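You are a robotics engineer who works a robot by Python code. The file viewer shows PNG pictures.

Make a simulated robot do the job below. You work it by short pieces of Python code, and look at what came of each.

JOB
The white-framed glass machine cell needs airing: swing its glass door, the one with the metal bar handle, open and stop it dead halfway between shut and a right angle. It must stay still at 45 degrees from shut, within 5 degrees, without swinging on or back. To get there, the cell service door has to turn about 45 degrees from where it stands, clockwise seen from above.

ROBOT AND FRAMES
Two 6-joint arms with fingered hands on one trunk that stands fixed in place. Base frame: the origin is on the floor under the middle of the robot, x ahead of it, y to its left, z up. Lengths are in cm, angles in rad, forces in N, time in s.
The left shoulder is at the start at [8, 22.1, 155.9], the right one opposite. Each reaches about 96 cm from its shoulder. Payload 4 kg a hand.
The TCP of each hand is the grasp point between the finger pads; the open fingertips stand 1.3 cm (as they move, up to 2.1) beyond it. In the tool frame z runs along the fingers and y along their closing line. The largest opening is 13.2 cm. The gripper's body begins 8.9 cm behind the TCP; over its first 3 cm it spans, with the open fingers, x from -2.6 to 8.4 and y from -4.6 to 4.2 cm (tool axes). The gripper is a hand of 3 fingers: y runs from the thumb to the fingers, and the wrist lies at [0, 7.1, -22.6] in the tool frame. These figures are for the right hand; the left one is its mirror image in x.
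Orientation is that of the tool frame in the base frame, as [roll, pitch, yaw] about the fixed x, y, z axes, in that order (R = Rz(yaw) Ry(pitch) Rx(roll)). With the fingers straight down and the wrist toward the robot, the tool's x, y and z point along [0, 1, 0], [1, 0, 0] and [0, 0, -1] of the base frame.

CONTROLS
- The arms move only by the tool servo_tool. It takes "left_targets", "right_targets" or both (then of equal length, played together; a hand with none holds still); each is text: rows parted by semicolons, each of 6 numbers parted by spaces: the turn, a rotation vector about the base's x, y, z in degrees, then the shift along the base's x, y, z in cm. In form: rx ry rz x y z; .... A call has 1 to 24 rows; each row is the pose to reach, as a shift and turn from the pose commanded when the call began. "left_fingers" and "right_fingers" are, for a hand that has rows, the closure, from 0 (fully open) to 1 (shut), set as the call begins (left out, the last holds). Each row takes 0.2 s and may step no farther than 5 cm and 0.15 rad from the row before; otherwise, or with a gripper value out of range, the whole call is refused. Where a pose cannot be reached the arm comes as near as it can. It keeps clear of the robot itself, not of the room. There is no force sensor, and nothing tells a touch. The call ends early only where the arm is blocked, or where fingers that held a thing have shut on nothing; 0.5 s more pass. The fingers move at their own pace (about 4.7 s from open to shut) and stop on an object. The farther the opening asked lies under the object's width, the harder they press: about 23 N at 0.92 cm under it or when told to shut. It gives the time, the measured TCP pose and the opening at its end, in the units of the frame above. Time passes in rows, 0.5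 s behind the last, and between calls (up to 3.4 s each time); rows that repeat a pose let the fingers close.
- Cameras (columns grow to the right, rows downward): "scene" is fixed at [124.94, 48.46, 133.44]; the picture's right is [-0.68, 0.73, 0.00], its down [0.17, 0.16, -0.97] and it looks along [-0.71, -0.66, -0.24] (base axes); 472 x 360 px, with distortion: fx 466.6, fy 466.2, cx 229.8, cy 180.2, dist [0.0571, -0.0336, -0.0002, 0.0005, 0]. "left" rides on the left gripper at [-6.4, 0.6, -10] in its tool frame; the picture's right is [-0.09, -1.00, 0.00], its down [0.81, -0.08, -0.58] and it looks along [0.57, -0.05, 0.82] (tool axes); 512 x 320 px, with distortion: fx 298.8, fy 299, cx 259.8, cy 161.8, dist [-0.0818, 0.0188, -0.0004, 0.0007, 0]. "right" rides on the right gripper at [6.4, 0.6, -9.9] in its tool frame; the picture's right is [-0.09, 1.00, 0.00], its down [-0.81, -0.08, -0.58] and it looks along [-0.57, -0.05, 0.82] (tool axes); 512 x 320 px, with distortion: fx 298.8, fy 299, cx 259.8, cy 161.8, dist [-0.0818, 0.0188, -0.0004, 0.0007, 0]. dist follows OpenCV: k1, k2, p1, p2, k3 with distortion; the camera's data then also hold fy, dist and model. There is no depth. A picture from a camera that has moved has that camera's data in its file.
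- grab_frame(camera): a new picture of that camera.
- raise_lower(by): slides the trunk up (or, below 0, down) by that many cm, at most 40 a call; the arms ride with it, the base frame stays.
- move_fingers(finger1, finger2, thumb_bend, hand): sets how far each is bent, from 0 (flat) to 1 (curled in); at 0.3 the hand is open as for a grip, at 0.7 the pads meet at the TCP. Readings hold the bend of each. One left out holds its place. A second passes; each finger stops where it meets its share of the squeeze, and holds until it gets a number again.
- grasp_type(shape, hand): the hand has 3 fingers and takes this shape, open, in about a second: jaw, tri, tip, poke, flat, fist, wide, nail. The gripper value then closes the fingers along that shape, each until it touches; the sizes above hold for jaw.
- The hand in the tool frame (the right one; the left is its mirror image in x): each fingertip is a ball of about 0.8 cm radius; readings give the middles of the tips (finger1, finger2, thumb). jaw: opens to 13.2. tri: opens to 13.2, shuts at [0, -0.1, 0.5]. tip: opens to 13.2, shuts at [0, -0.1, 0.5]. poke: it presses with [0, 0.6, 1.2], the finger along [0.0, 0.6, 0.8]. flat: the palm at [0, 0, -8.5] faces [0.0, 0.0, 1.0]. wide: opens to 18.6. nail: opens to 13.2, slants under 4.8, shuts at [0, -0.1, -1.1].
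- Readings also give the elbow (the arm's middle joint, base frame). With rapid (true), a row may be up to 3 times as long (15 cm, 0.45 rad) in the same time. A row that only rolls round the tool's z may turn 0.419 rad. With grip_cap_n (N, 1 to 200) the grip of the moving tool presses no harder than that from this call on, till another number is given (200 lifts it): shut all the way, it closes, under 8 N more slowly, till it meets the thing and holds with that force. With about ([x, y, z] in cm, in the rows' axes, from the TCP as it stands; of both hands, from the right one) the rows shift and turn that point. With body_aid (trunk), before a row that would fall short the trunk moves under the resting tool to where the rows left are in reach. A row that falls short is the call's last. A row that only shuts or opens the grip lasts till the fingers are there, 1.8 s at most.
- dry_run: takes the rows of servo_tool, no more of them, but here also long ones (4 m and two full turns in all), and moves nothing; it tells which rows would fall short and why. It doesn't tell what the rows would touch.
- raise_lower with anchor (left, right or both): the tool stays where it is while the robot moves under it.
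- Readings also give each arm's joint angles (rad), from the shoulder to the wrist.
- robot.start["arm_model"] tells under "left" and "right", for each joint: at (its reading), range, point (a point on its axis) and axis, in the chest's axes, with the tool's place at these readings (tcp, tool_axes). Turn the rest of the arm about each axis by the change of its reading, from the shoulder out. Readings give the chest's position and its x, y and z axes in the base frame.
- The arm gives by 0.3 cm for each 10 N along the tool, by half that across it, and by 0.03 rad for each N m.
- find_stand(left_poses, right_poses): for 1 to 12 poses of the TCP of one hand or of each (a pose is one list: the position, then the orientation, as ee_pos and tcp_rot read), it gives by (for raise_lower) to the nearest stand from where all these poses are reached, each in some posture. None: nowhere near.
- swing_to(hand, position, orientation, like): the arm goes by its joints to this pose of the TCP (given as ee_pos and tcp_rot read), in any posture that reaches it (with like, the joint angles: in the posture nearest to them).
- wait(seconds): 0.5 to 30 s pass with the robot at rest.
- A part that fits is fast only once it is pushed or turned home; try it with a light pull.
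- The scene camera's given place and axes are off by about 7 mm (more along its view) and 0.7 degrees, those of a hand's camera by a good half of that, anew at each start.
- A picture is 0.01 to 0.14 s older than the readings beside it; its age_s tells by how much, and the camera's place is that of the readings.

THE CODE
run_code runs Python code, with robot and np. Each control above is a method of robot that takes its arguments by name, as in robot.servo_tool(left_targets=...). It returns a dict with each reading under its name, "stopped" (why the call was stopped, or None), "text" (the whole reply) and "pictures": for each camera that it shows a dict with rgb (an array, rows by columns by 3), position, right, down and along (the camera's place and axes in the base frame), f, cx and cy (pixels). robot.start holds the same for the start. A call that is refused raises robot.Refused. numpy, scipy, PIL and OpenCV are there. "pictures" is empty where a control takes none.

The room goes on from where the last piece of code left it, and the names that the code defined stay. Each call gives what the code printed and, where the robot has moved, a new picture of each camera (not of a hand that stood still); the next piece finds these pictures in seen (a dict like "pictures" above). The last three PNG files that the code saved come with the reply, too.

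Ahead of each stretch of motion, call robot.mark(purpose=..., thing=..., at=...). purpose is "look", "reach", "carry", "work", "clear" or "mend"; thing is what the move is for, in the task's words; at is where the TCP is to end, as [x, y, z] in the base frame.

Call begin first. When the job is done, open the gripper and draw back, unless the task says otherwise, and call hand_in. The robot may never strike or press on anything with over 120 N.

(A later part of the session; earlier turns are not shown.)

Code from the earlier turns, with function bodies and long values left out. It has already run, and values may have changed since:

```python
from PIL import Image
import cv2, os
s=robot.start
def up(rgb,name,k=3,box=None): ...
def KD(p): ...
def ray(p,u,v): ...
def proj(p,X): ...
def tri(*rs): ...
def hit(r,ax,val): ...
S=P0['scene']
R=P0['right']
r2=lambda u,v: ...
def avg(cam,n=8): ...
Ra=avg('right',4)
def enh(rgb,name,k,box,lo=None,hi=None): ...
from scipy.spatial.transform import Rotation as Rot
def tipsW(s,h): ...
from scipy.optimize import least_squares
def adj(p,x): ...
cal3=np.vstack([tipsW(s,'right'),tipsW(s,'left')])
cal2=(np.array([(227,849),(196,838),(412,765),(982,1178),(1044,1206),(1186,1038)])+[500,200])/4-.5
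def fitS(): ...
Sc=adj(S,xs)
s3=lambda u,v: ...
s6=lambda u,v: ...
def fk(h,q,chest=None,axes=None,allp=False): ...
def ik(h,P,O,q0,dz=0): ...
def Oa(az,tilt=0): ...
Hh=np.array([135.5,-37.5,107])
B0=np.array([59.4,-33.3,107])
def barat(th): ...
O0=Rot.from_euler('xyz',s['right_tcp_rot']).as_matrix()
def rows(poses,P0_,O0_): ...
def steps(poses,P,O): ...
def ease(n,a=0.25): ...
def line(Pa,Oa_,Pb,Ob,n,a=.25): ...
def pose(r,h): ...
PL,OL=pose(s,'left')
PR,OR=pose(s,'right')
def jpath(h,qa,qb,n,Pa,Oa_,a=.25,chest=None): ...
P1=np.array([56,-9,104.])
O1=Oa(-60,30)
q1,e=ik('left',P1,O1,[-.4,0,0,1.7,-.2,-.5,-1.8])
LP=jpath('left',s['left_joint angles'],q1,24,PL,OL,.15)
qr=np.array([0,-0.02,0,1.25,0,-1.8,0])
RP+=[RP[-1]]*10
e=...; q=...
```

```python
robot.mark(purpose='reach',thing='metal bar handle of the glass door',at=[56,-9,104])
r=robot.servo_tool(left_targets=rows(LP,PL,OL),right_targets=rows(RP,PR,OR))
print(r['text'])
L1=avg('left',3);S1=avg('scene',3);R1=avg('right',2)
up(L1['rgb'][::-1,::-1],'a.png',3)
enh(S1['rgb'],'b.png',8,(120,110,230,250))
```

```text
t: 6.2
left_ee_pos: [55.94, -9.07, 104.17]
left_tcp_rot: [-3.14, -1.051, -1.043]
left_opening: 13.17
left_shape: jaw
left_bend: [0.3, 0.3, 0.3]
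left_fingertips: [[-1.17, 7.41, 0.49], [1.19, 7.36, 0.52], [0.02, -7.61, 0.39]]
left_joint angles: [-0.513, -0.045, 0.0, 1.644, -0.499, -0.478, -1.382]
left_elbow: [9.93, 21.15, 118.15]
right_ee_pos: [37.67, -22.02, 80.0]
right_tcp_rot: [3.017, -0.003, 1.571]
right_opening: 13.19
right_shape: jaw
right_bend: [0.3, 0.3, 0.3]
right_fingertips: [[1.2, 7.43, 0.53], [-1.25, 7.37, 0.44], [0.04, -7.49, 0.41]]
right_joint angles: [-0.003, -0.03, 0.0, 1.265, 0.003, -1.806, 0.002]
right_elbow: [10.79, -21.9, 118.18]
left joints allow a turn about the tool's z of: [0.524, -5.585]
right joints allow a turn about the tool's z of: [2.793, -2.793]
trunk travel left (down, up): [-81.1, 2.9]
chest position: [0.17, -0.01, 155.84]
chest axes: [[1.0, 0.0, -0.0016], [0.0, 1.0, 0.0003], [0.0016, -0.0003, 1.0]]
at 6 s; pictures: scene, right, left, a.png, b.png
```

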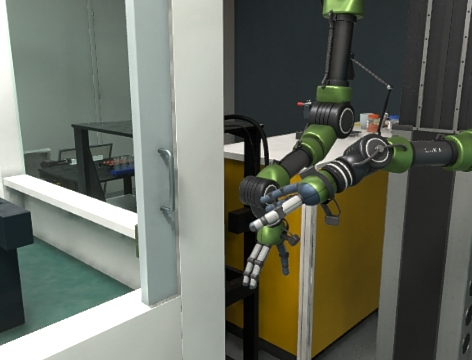

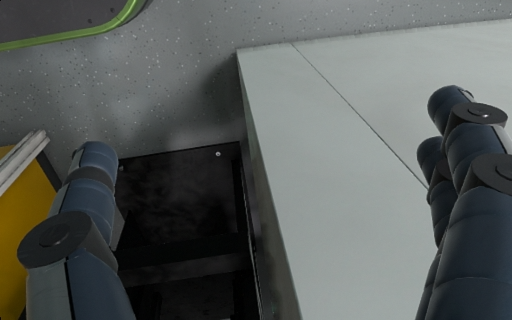

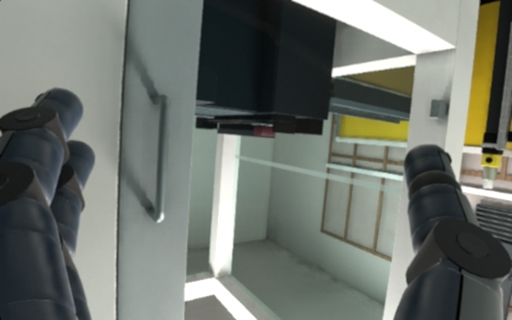

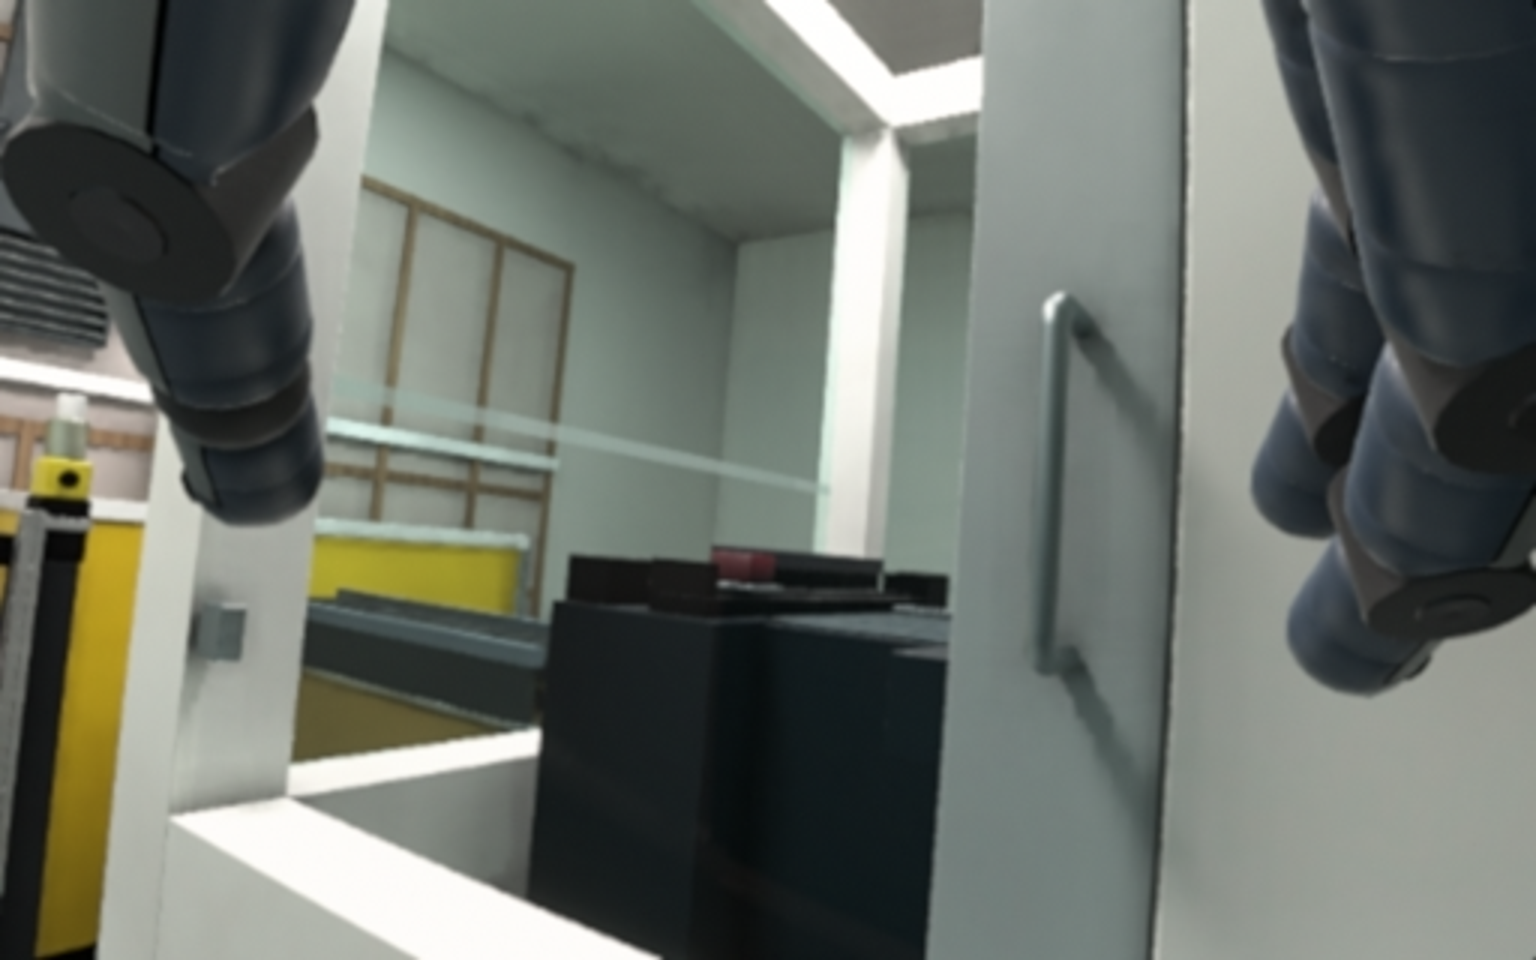

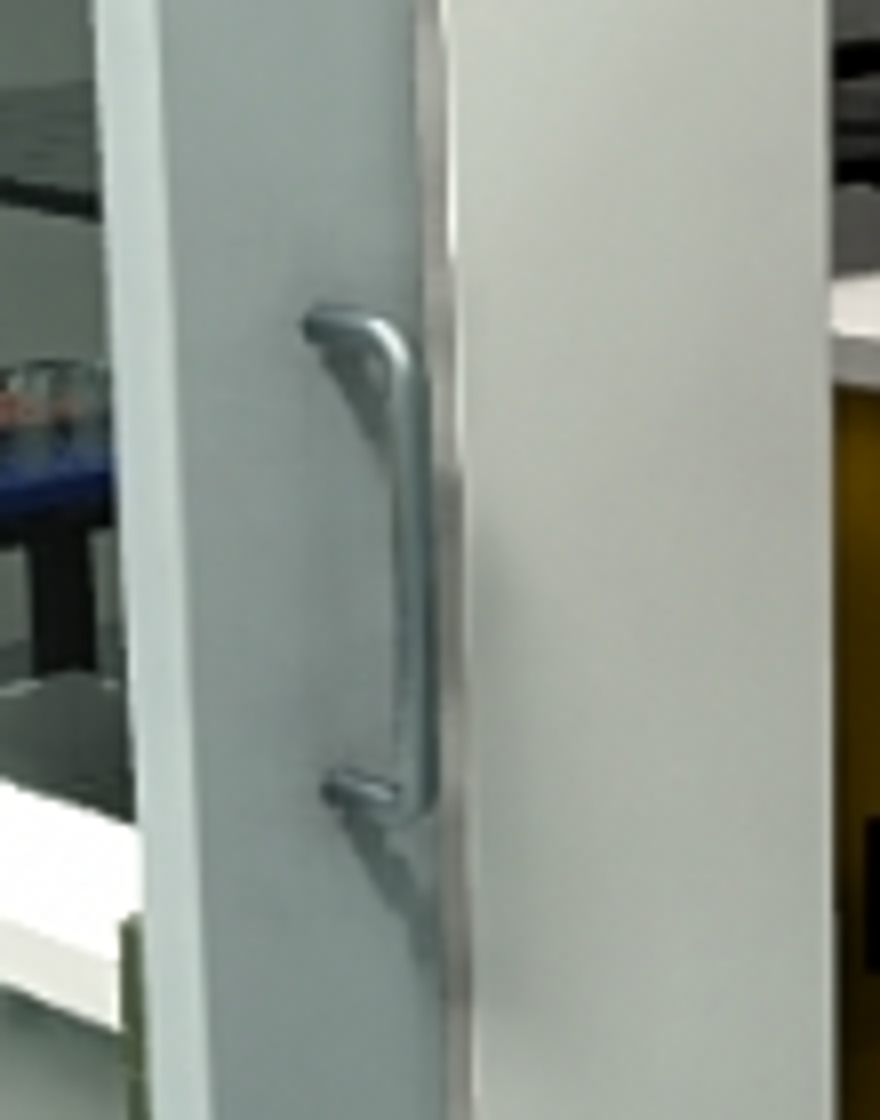

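```python
l3=lambda u,v: ray(L1,511-((u+.5)/3-.5),319-((v+.5)/3-.5))
s8=lambda u,v: ray(Sc,120+(u+.5)/8-.5,110+(v+.5)/8-.5)
print(L1['position'])
print('top foot',tri(l3(1082,324),s8(315,323)))
print('bot foot',tri(l3(1068,657),s8(333,790)))
print('bar top',tri(l3(1057,312),s8(396,352)))
print('bar bot',tri(l3(1046,660),s8(415,803)))
print('bar mid',tri(l3(1052,485),s8(413,578)))
for q in[(172,819),(288,797),(418,958),(660,958)]: print('sill',hit(l3(*q),2,76.8),hit(l3(*q),1,-36.3))
for q in[(195,605),(195,655),(218,606),(218,658),(245,605),(241,658)]: print('hinge',hit(l3(*q),0,135.5),hit(l3(*q),1,-37.3))
for q in[(237,49),(292,43),(511,19)]: print('floor R1',hit(ray(R1,*q),2,0))
for q in[(1186,100),(1160,850),(978,100),(932,850)]: print('stile',hit(l3(*q),1,-36.3),hit(l3(*q),1,-37.3))
enh(L1['rgb'][::-1,::-1],'a.png',10,(35,180,125,290))
im=cv2.resize(S1['rgb'].astype(np.uint8),None,fx=6,fy=6,interpolation=cv2.INTER_CUBIC)
for h in('left','right'):
    for u,v in proj(Sc,tipsW(r,h)): cv2.circle(im,(int((u+.5)*6),int((v+.5)*6)),3,(255,0,0),-1)
Image.fromarray(im[1000:1800,1400:2100]).save('b.png')
im=cv2.resize(L1['rgb'].astype(np.uint8),None,fx=3,fy=3,interpolation=cv2.INTER_CUBIC)
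for u,v in proj(L1,tipsW(r,'left')): cv2.circle(im,(int((u+.5)*3),int((v+.5)*3)),3,(255,0,0),-1)
Image.fromarray(im).save('c.png');r1=r
```

```text
[ 49.39   0.83 103.55]
top foot (array([ 58.78, -37.93, 114.29]), [0.29965868677396257, 0.29965868677396096])
bot foot (array([ 58.73, -38.16, 100.01]), [0.30329440330096824, 0.3032944033009935])
bar top (array([ 58.85, -34.2 , 113.85]), [0.22963289998346184, 0.22963289998344438])
bar bot (array([ 58.63, -34.43, 100.24]), [0.16881289808875405, 0.16881289808869795])
bar mid (array([ 58.67, -34.13, 107.05]), [0.09059594062870287, 0.0905959406287184])
sill [130.96 -36.79  76.8 ] [129.9  -36.3   77.15]
sill [131.64 -47.7   76.8 ] [112.32 -36.3   83.08]
sill [ 96.  -36.3  76.8] [ 96.  -36.3  76.8]
sill [ 85.37 -47.16  76.8 ] [ 77.23 -36.3   82.85]
hinge [135.5  -38.85  94.67] [132.14 -37.3   95.02]
hinge [135.5  -39.37  90.11] [131.06 -37.3   90.8 ]
hinge [135.5  -40.96  94.59] [127.96 -37.3   95.38]
hinge [135.5  -41.51  89.75] [126.93 -37.3   91.12]
hinge [135.5  -43.52  94.7 ] [123.43 -37.3   95.94]
hinge [135.5  -43.71  89.66] [123.11 -37.3   91.66]
floor R1 [ 39.51 -37.28   0.  ]
floor R1 [ 55.88 -37.58   0.  ]
floor R1 [128.69 -37.23   0.  ]
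stile [ 54.34 -36.3  123.27] [ 54.47 -37.3  123.8 ]
stile [ 54.32 -36.3   93.68] [ 54.45 -37.3   93.41]
stile [ 63.27 -36.3  125.06] [ 63.65 -37.3  125.64]
stile [ 63.34 -36.3   91.66] [ 63.72 -37.3   91.34]
at 6 s; pictures: a.png, b.png, c.png
```

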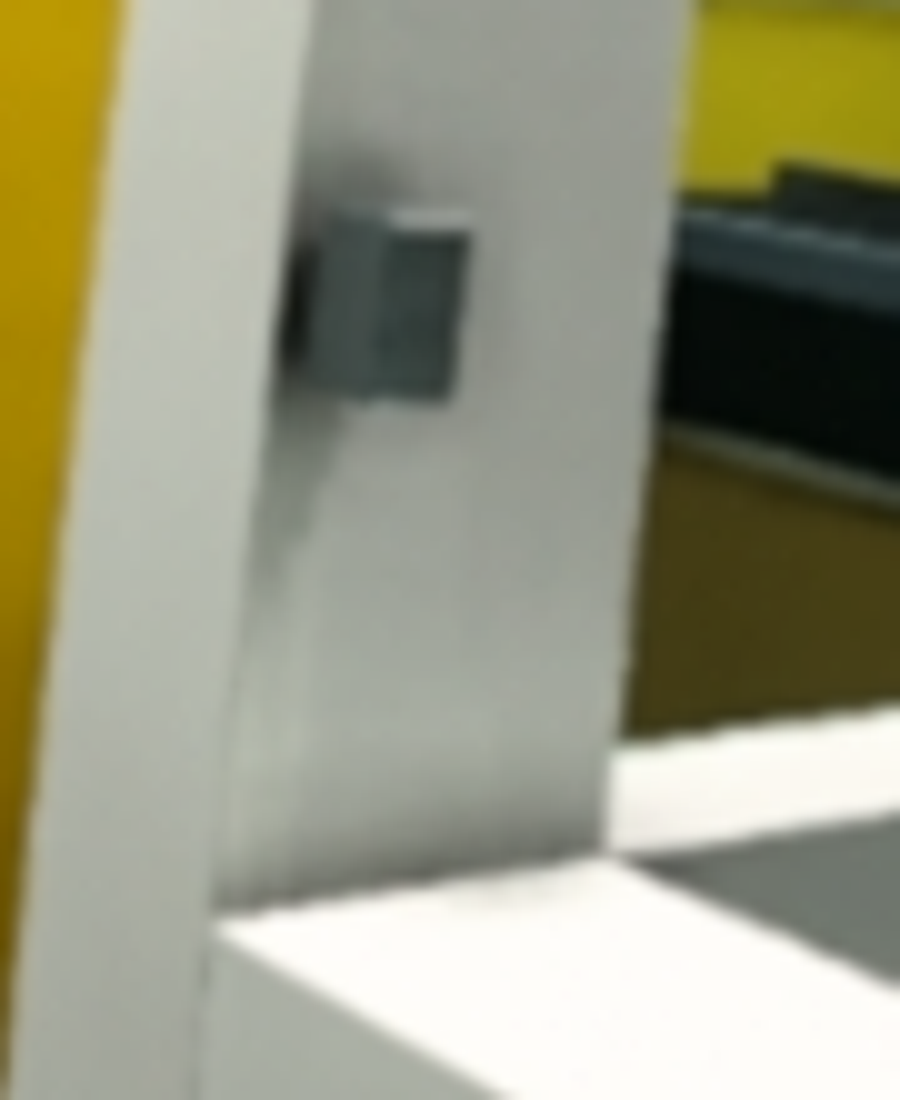

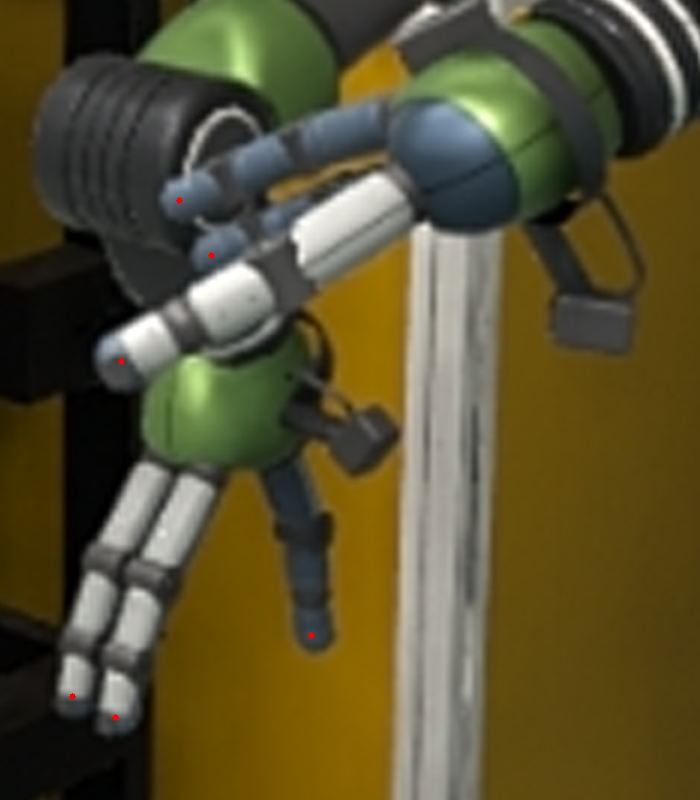

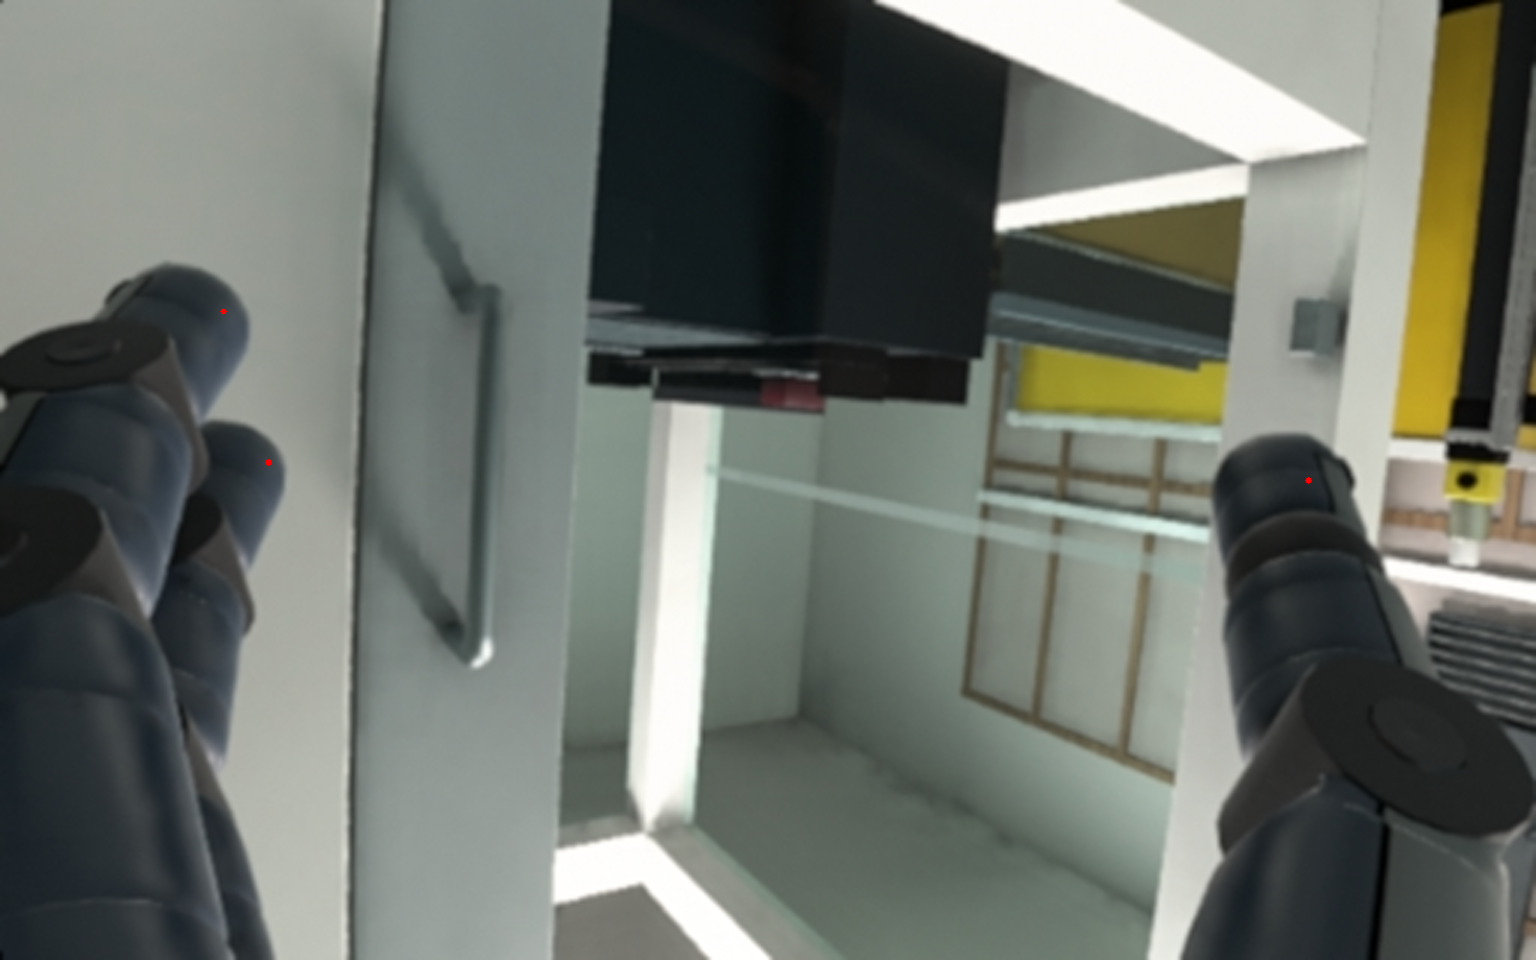

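```python
print('bench corner',tri(ray(R,49,104),ray(R1,44,131)))
from scipy.ndimage import map_coordinates, gaussian_filter
def edge(p,a,b,n=10,w=2.5):
    g=gaussian_filter(np.asarray(p['rgb'],float),(0.6,0.6,0));a=np.array(a,float);b=np.array(b,float)
    d=(b-a)/np.linalg.norm(b-a);nn=np.array([-d[1],d[0]]);ts=np.arange(-w,w+.01,.1);out=[]
    for u in np.linspace(0,1,n):
        c=a+(b-a)*u;pr=0
        for k in(-2,-1,0,1,2):
            pts=c+k*d+ts[:,None]*nn
            pr=pr+np.stack([map_coordinates(g[...,ch],[pts[:,1],pts[:,0]],order=3,mode='nearest') for ch in range(3)],1)
        gr=np.linalg.norm(np.gradient(pr,axis=0),axis=1);out.append(c+ts[np.argmax(gr)]*nn)
    return np.array(out)
c3=lambda u,v:((u+.5)/3-.5,(v+.5)/3-.5)
c2=lambda u,v:((u+.5)/2-.5,(v+.5)/2-.5)
cl=lambda u,v:(511-((u+.5)/3-.5),319-((v+.5)/3-.5))
c8=lambda u,v:(120+(u+.5)/8-.5,110+(v+.5)/8-.5)
names=dict(y0=-37.,psi=0.,xa=55.6,xb=134.,zs=76.5,yi=-47.5,xs=64.5,yd=-38.,hx=59.3,hy=-34.,zt=114.,zb=100.,xp=39.3)
def W(g,x,y,z):
    c,s_=np.cos(g['psi']),np.sin(g['psi']);dx,dy=x-59,y+37
    return np.array([59+c*dx-s_*dy,-37+s_*dx+c*dy,z])
LN={'sill':lambda g:(W(g,60,g['y0'],g['zs']),W(g,100,g['y0'],g['zs'])),
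'silli':lambda g:(W(g,60,g['yi'],g['zs']),W(g,100,g['yi'],g['zs'])),
'floor':lambda g:(W(g,60,g['y0'],0),W(g,100,g['y0'],0)),
'ja':lambda g:(W(g,g['xa'],g['y0'],0),W(g,g['xa'],g['y0'],100)),
'jb':lambda g:(W(g,g['xb'],g['y0'],0),W(g,g['xb'],g['y0'],100)),
'jbi':lambda g:(W(g,g['xb'],g['yi'],0),W(g,g['xb'],g['yi'],100)),
'post':lambda g:(W(g,g['xp'],g['y0'],0),W(g,g['xp'],g['y0'],100)),
'stile':lambda g:(W(g,g['xs'],g['yd'],0),W(g,g['xs'],g['yd'],100)),
'bar':lambda g:(W(g,g['hx'],g['hy'],0),W(g,g['hx'],g['hy'],100))}
PT={'ca':lambda g:W(g,g['xa'],g['y0'],g['zs']),'cb':lambda g:W(g,g['xb'],g['y0'],g['zs']),'cbi':lambda g:W(g,g['xb'],g['yi'],g['zs']),
'fa':lambda g:W(g,g['xa'],g['y0'],0),'fb':lambda g:W(g,g['xb'],g['y0'],0),
'ft':lambda g:W(g,g['hx'],g['yd'],g['zt']),'fbt':lambda g:W(g,g['hx'],g['yd'],g['zb'])}
V={'S':('scene',S1),'R0':('right',Ra),'R1':('right',R1),'L1':('left',L1)}
OL_=[('S','sill',edge(S1,c3(440,930),c3(150,1068))),('S','silli',edge(S1,c3(400,875),c3(20,1028))),('S','stile',edge(S1,c3(403,30),c3(445,880))),('S','post',edge(S1,c3(669,30),c3(676,1040))),
('S','bar',np.array([c8(408,420),c8(413,578),c8(418,740)])),
('R0','sill',edge(Ra,c2(635,333),c2(820,319))),('R0','silli',edge(Ra,c2(665,460),c2(850,444))),('R0','floor',edge(Ra,c2(420,80),c2(980,32))),('R0','post',edge(Ra,c2(395,97),c2(245,316))),('R0','stile',edge(Ra,c2(626,370),c2(680,610))),
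('R1','floor',edge(R1,(245,48),(500,20))),('R1','post',edge(R1,(238,60),(298,305))),
('L1','sill',edge(L1,cl(195,832),cl(400,948))),('L1','silli',edge(L1,cl(320,812),cl(640,950))),('L1','stile',edge(L1,cl(975,170),cl(929,930))),('L1','jbi',edge(L1,cl(313,550),cl(293,750))),('L1','jbi',edge(L1,cl(385,20),cl(338,330))),('L1','jb',edge(L1,cl(200,540),cl(172,795))),
('L1','bar',np.array([cl(1057,350),cl(1052,485),cl(1047,630)]))]
OP_=[('S','ca',(110+424.5/6-.5,120+1048.5/6-.5)),('S','ft',c8(315,323)),('S','fbt',c8(333,790)),('R0','ca',c2(467,346)),('R0','fa',c2(499,73)),('R0','fb',(400+735/8-.5,133/8-.5)),('R1','fa',(292,43)),
('L1','cb',cl(170,818)),('L1','cbi',cl(288,797)),('L1','ft',cl(1082,324)),('L1','fbt',cl(1068,657))]
OK_=[('S',cal3,cal2,.7),('S',np.vstack([tipsW(r1,'left')[1:],tipsW(r1,'right')]),(np.array([(181,198),(119,360),(117,715),(75,697),(314,633)])+[1400,1000])/6-.5,.8),
('L1',tipsW(r1,'left'),np.array([c3(187,325),c3(237,468),c3(1272,487)]),2.),
('R0',tipsW(s,'right'),np.array([c2(899,211),c2(866,304),c2(199,316)]),2.)]
def adjc(p,x):
    A=np.stack([p['right'],p['down'],p['along']],1);return adj(p,np.r_[A@x[:3],A@x[3:]])
def unpack(x):
    return {'scene':x[:6],'left':x[6:12],'right':x[12:18]},dict(zip(names,x[18:]))
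def lres(p,A,B,uv):
    n=np.cross(A-p['position'],B-p['position']);n/=np.linalg.norm(n)
    return np.array([ray(p,*q)[1]@n*p['f'] for q in uv])
def res(x,verbose=False):
    C,g=unpack(x);cams={k:adjc(p,C[c]) for k,(c,p) in V.items()};out=[]
    for v,l,uv in OL_:
        e=lres(cams[v],*LN[l](g),uv);out+=list(e/(.5*np.sqrt(len(uv)/2)))
        if verbose:print(v,l,e)
    for v,l,uv in OP_:
        e=proj(cams[v],PT[l](g))[0]-uv;out+=list(e/1.)
        if verbose:print(v,l,e)
    for v,X,uv,sg in OK_:
        e=(proj(cams[v],X)-uv).ravel();out+=list(e/sg)
        if verbose:print(v,'tips',e)
    for c,(a,b) in {'scene':(.01,.6),'left':(.006,.35),'right':(.006,.35)}.items(): out+=list(C[c][:3]/a)+list(C[c][3:]/b)
    return np.array(out)
sol=least_squares(res,np.r_[np.zeros(18),list(names.values())],loss='soft_l1',f_scale=2,x_scale='jac')
C,G=unpack(sol.x);res(sol.x,True);sd=np.sqrt(np.diag(np.linalg.inv(sol.jac.T@sol.jac)))
print({k:(np.degrees(v[:3]),v[3:]) for k,v in C.items()});print({k:(round(v,3),round(e,3)) for (k,v),e in zip(G.items(),sd[18:])})
```

```text
bench corner (array([-26.52, -53.95,  -0.95]), [0.06893123625635221, 0.06893123625635746])
S sill [-0.09 -0.07 -0.13 -0.1  -0.15 -0.2  -0.25 -0.21 -0.25 -0.29]
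S silli [-0.09 -0.    0.08  0.08  0.08 -0.    0.   -0.08  0.02 -0.06]
S stile [ 0.36  0.26  0.18  0.03  0.2  -0.17 -0.02 -0.31 -0.18 -0.39]
S post [ 0.36  0.24  0.    0.16  0.22 -0.02 -0.15  0.21  0.07 -0.24]
S bar [0.18 0.09 0.  ]
R0 sill [ 0.18  0.1   0.03  0.05  0.08  0.2   0.22  0.06 -0.09 -0.15]
R0 silli [ 0.1  -0.02 -0.13 -0.04  0.06  0.09 -0.06 -0.19 -0.14 -0.16]
R0 floor [-0.11  0.05  0.11 -0.1  -0.14 -0.43 -0.2  -0.27 -0.34 -0.38]
R0 post [-0.02  0.04  0.14  0.1   0.1   0.14  0.22  0.34  0.32  0.34]
R0 stile [ 0.78  0.71  0.72  0.62 -0.25  0.01 -0.21 -0.17 -0.13 -0.11]
R1 floor [ 0.19 -0.01  0.28  0.24  0.42  0.13 -0.09 -0.14 -0.16  0.01]
R1 post [ 0.41  0.2   0.08  0.16  0.23 -0.09 -0.22 -0.34 -0.45 -0.28]
L1 sill [-0.19 -0.16 -0.14 -0.21 -0.23 -0.18 -0.23 -0.22 -0.22 -0.25]
L1 silli [0.1  0.08 0.1  0.09 0.04 0.12 0.16 0.17 0.14 0.07]
L1 stile [-0.12 -0.04 -0.44  1.27  0.97 -1.82 -0.48 -0.58 -0.67 -0.76]
L1 jbi [-0.16 -0.   -0.02 -0.14 -0.18 -0.15 -0.21 -0.28 -0.2  -0.29]
L1 jbi [-0.02  0.08  0.07  0.05  0.08  0.    0.15  0.27  0.28  0.52]
L1 jb [ 0.   -0.15  0.06  0.18  0.13  0.06 -0.18 -0.51  0.48  2.34]
L1 bar [-0.29 -0.03  0.74]
S ca [-0.44  1.56]
S ft [ 0.83 -0.42]
S fbt [ 0.98 -0.55]
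R0 ca [-0.26 -0.33]
R0 fa [ 1.07 -0.71]
R0 fb [-1.04  0.52]
R1 fa [-1.87 -1.34]
L1 cb [0.75 0.18]
L1 cbi [ 0.1  -0.18]
L1 ft [-0.37 -0.23]
L1 fbt [-0.02 -0.25]
S tips [-0.03  0.48  0.31 -0.52  0.03  0.06 -0.05  0.3   0.19  0.14 -0.22 -0.48]
S tips [-0.23  0.25  0.41  0.23  0.03  0.18 -0.19 -0.29 -0.09  0.15]
L1 tips [ 0.84 -0.77  0.28  1.18  0.09 -0.15]
R0 tips [-1.16 -2.43  1.22  3.14 -1.23  0.84]
{'scene': (array([-0.07, -0.76,  0.08]), array([-0.15,  0.26, -0.  ])), 'left': (array([0.  , 0.53, 0.19]), array([ 0.35, -0.11, -0.07])), 'right': (array([ 0.16, -0.12,  0.28]), array([-0.34,  0.09, -0.45]))}
{'y0': (np.float64(-36.789), np.float64(0.133)), 'psi': (np.float64(-0.003), np.float64(0.004)), 'xa': (np.float64(55.038), np.float64(0.135)), 'xb': (np.float64(135.342), np.float64(0.451)), 'zs': (np.float64(75.698), np.float64(0.134)), 'yi': (np.float64(-48.058), np.float64(0.2)), 'xs': (np.float64(64.354), np.float64(0.072)), 'yd': (np.float64(-37.356), np.float64(0.158)), 'hx': (np.float64(59.137), np.float64(0.084)), 'hy': (np.float64(-33.608), np.float64(0.157)), 'zt': (np.float64(114.239), np.float64(0.134)), 'zb': (np.float64(100.104), np.float64(0.128)), 'xp': (np.float64(38.818), np.float64(0.081))}
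at 6 s; pictures: none, as the robot has not moved
```

```python
Lc=adjc(L1,C['left']);Sc=adjc(S,C['scene'])
ce=lambda u,v:(511-(35+(u+.5)/10-.5),319-(180+(v+.5)/10-.5))
for q in[(285,300),(310,300),(383,300),(462,300)]: print(q,hit(ray(Lc,*ce(*q)),0,134.8),hit(ray(Lc,*ce(*q)),1,-37.6))
robot.mark(purpose='reach',thing='metal bar handle of the glass door',at=[56,-9,104])
r=robot.raise_lower(by=-38,anchor='left');print(r['text'])
```

```text
(285, 300) [134.8  -37.01  92.52] [136.11 -37.6   92.35]
(310, 300) [134.8  -37.67  92.51] [134.64 -37.6   92.53]
(383, 300) [134.8  -39.64  92.48] [130.52 -37.6   93.03]
(462, 300) [134.8  -41.86  92.44] [126.35 -37.6   93.53]
t: 12.3
left_ee_pos: [55.9, -9.01, 104.17]
left_tcp_rot: [-3.136, -1.049, -1.047]
left_opening: 13.17
left_shape: jaw
left_bend: [0.3, 0.3, 0.3]
left_fingertips: [[-1.17, 7.41, 0.49], [1.19, 7.36, 0.52], [0.02, -7.61, 0.39]]
left_joint angles: [-0.515, 0.438, 0.0, 2.297, -0.223, -1.564, -1.831]
left_elbow: [24.98, 12.47, 85.62]
right_ee_pos: [37.67, -21.91, 42.14]
right_tcp_rot: [3.017, -0.003, 1.571]
right_opening: 13.19
right_shape: jaw
right_bend: [0.3, 0.3, 0.3]
right_fingertips: [[1.2, 7.43, 0.53], [-1.25, 7.37, 0.44], [0.04, -7.49, 0.41]]
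right_joint angles: [-0.003, -0.03, 0.0, 1.265, 0.003, -1.806, 0.002]
right_elbow: [10.54, -22.25, 80.32]
trunk travel left (down, up): [-43.1, 40.9]
chest position: [0.36, -0.1, 117.89]
chest axes: [[1.0, 0.0, -0.002], [0.0, 1.0, 0.0006], [0.002, -0.0006, 1.0]]
at 12 s; pictures: scene, right
```

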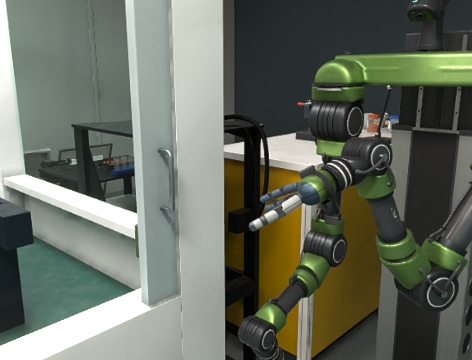

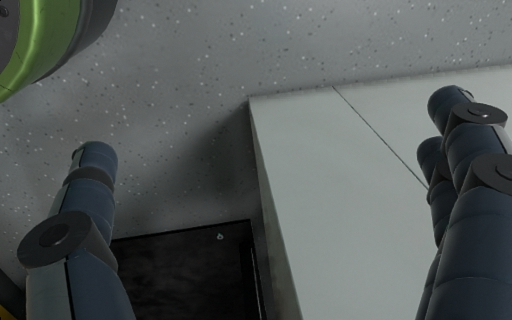

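```python
R2=seen['right']
B0=np.array([59.15,-33.6,107.2]);Hh=np.array([134.7,-37.7,107.2])
AZ0=-68;O2=Oa(AZ0,0);P2=B0-4.5*O2[:,2]
LP=line(P1,O1,P2,O2,15,.3)
print(steps(LP,P1,O1).max(0))
d=robot.dry_run(left_targets=rows(LP,P1,O1))['text'];print(d)
if 'every row' in d:
    robot.mark(purpose='reach',thing='metal bar handle of the glass door',at=[round(float(v),1) for v in B0])
    r=robot.servo_tool(left_targets=rows(LP,P1,O1),left_fingers=0.72);print(r['text'],P2)
    L2=avg('left',3);S2=avg('scene',3)
    def mark(p,pc,pts,name,k,box=None):
        im=cv2.resize(np.asarray(p['rgb']).astype(np.uint8),None,fx=k,fy=k,interpolation=cv2.INTER_CUBIC)
        for u,v in proj(pc,pts):
            if abs(u)<3000 and abs(v)<3000: cv2.circle(im,(int((u+.5)*k),int((v+.5)*k)),3,(255,0,0),-1)
        if box: im=im[box[1]*k:box[3]*k,box[0]*k:box[2]*k]
        Image.fromarray(im).save(name)
    pts=np.vstack([tipsW(r,'left')]+[B0+[0,0,z] for z in(-7,-3.5,0,3.5,7)])
    mark(L2,adjc(L2,C['left']),pts,'a.png',3);mark(S2,Sc,pts,'b.png',8,(130,120,280,240))
```

```text
[1.96 0.05]
every row is in reach
left fingertips at the last pose, as now bent (base frame): [[50.7, -32.8, 106.1], [50.7, -32.8, 108.5], [64.4, -27.1, 107.3]]
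t: 16.3
left_ee_pos: [57.21, -29.65, 107.33]
left_tcp_rot: [-1.727, -1.566, -2.597]
left_opening: 3.71
left_shape: jaw
left_bend: [0.59, 0.59, 0.59]
left_fingertips: [[-1.27, 2.64, 0.46], [1.19, 2.66, 0.45], [0.0, -2.71, 0.43]]
left_joint angles: [-0.777, 0.473, 0.0, 1.868, -0.41, -0.808, -1.283]
left_elbow: [22.61, 7.37, 86.32]
right_ee_pos: [37.68, -21.92, 42.09]
right_tcp_rot: [3.017, -0.003, 1.571]
right_opening: 13.19
right_shape: jaw
right_bend: [0.3, 0.3, 0.3]
right_fingertips: [[1.2, 7.43, 0.53], [-1.25, 7.37, 0.44], [0.04, -7.49, 0.41]]
right_joint angles: [-0.003, -0.028, 0.0, 1.264, 0.003, -1.805, 0.002]
right_elbow: [10.54, -22.25, 80.32]
left joints allow a turn about the tool's z of: [0.873, -5.061]
trunk travel left (down, up): [-43.1, 40.9]
chest position: [0.35, -0.14, 117.9]
chest axes: [[1.0, 0.0, -0.002], [0.0, 1.0, 0.001], [0.002, -0.001, 1.0]] [ 57.46 -29.43 107.2 ]
at 16 s; pictures: scene, left, a.png, b.png
```

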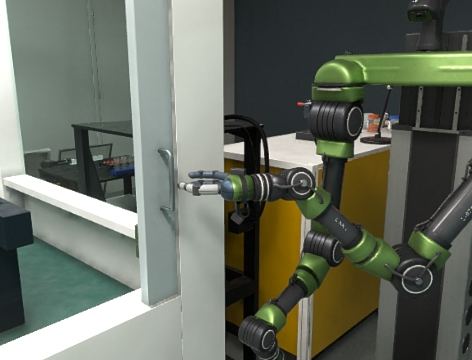

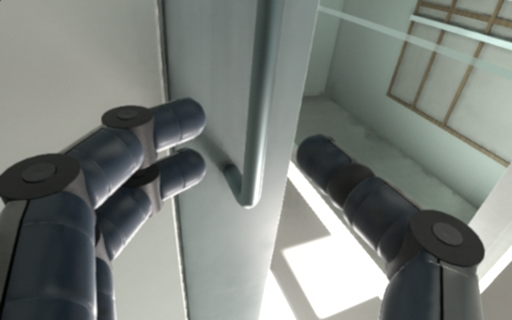

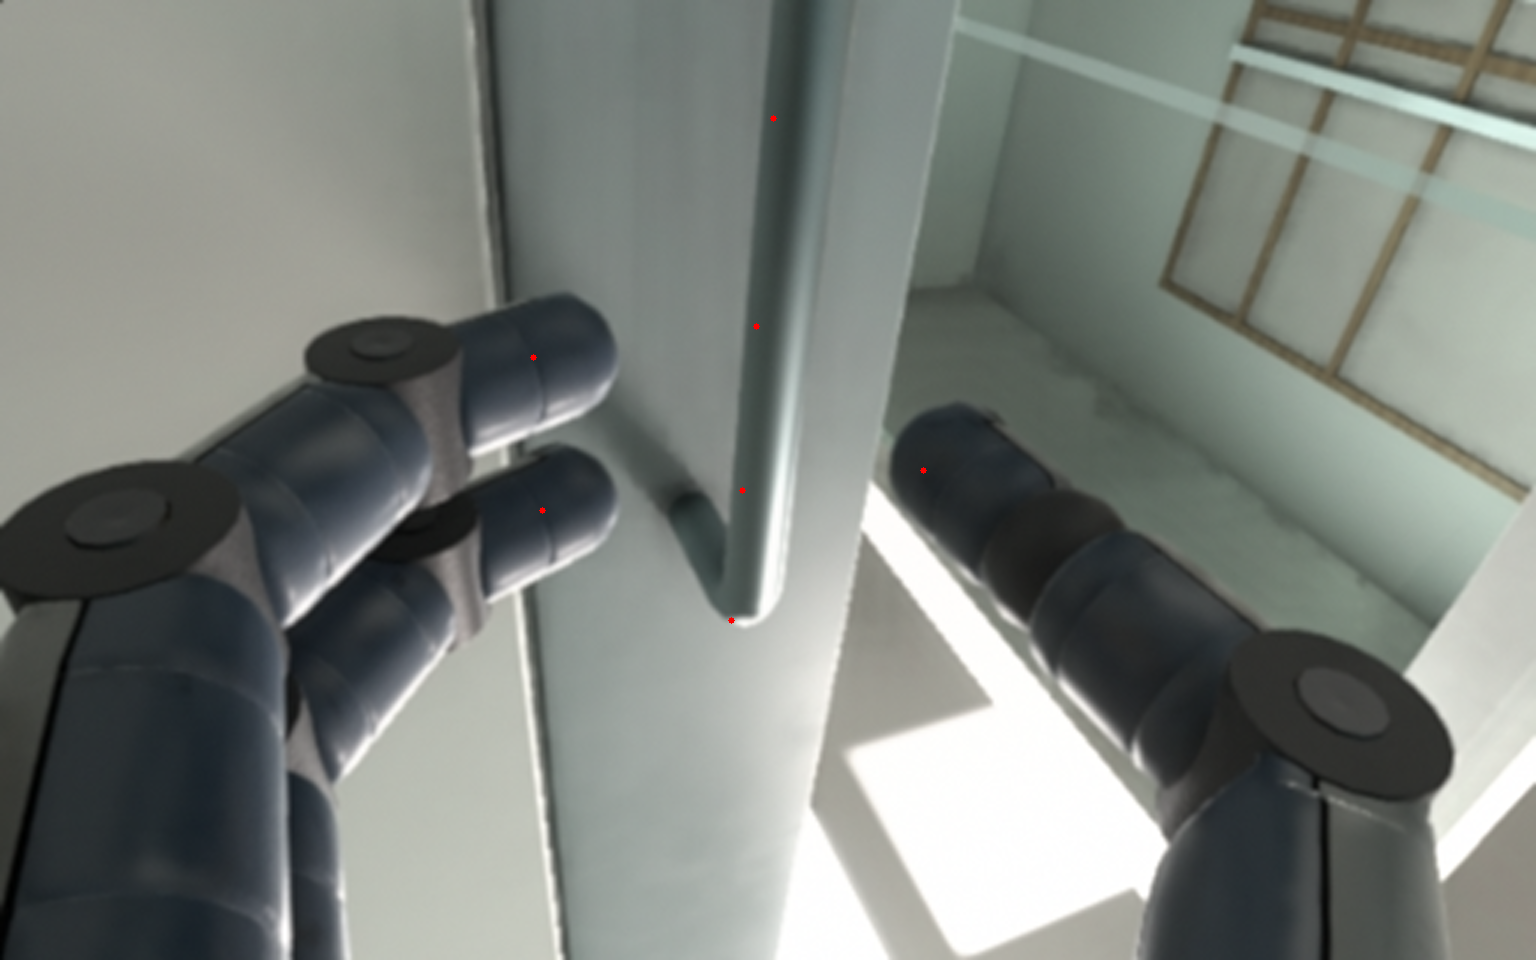

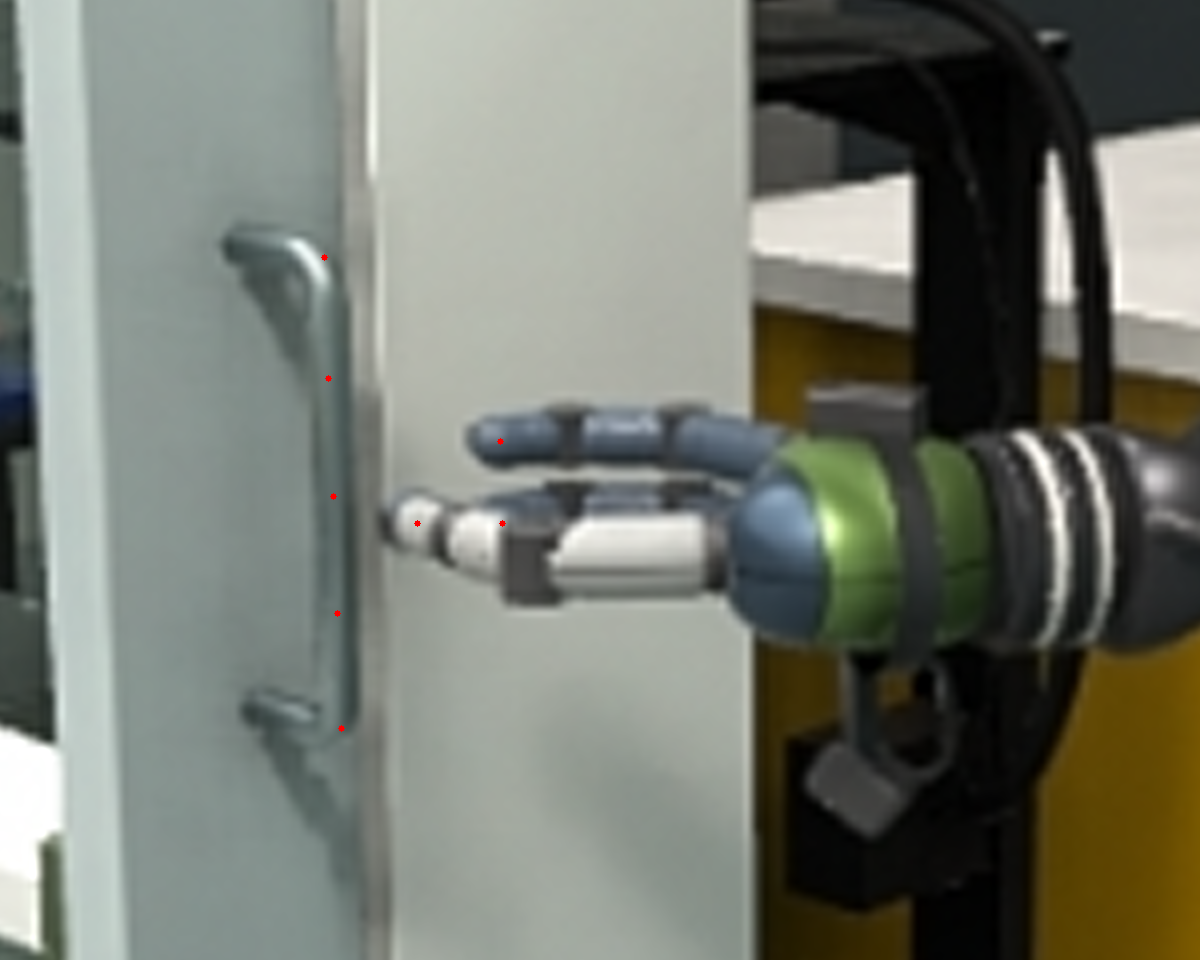

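```python
r2_=r
P3=P2+4.9*O2[:,2]-0.3*O2[:,1]
LP=line(P2,O2,P3,O2,5,.3)
robot.mark(purpose='reach',thing='metal bar handle of the glass door',at=[round(float(v),1) for v in P3])
r=robot.servo_tool(left_targets=rows(LP,P2,O2));print(r['stopped'],r['left_ee_pos'],P3)
r=robot.servo_tool(left_targets='0 0 0 0 0 0; 0 0 0 0 0 0',left_fingers=1.0);print(r['text'])
L3=avg('left',3);S3=avg('scene',3);r3=r
pts=np.vstack([tipsW(r,'left')]+[B0+[0,0,z] for z in(-7,-3.5,0,3.5,7)])
mark(L3,L3,pts,'a.png',3);mark(S3,Sc,pts,'b.png',8,(130,120,280,240))
```

```text
None [59.38, -33.88, 107.33] [ 59.58 -33.86 107.2 ]
t: 20.1
left_ee_pos: [59.62, -34.27, 107.19]
left_tcp_rot: [-2.074, -1.566, -2.25]
left_opening: 0.31
left_shape: jaw
left_bend: [0.72, 0.72, 0.69]
left_fingertips: [[-1.2, 0.39, 0.32], [1.16, 0.37, 0.41], [-0.01, -0.73, 0.07]]
left_joint angles: [-0.808, 0.578, 0.0, 1.686, -0.487, -0.749, -1.206]
left_elbow: [24.66, 5.08, 88.82]
right_ee_pos: [37.84, -21.99, 42.13]
right_tcp_rot: [3.017, -0.003, 1.569]
right_opening: 13.19
right_shape: jaw
right_bend: [0.3, 0.3, 0.3]
right_fingertips: [[1.2, 7.43, 0.53], [-1.25, 7.37, 0.44], [0.04, -7.49, 0.41]]
right_joint angles: [-0.005, -0.03, 0.0, 1.265, 0.005, -1.805, 0.003]
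right_elbow: [10.54, -22.25, 80.32]
left joints allow a turn about the tool's z of: [0.873, -5.236]
trunk travel left (down, up): [-43.1, 40.9]
chest position: [0.41, -0.18, 117.89]
chest axes: [[1.0, -0.0002, -0.0031], [0.0002, 1.0, 0.0022], [0.0031, -0.0022, 1.0]]
at 20 s; pictures: scene, left, a.png, b.png
```

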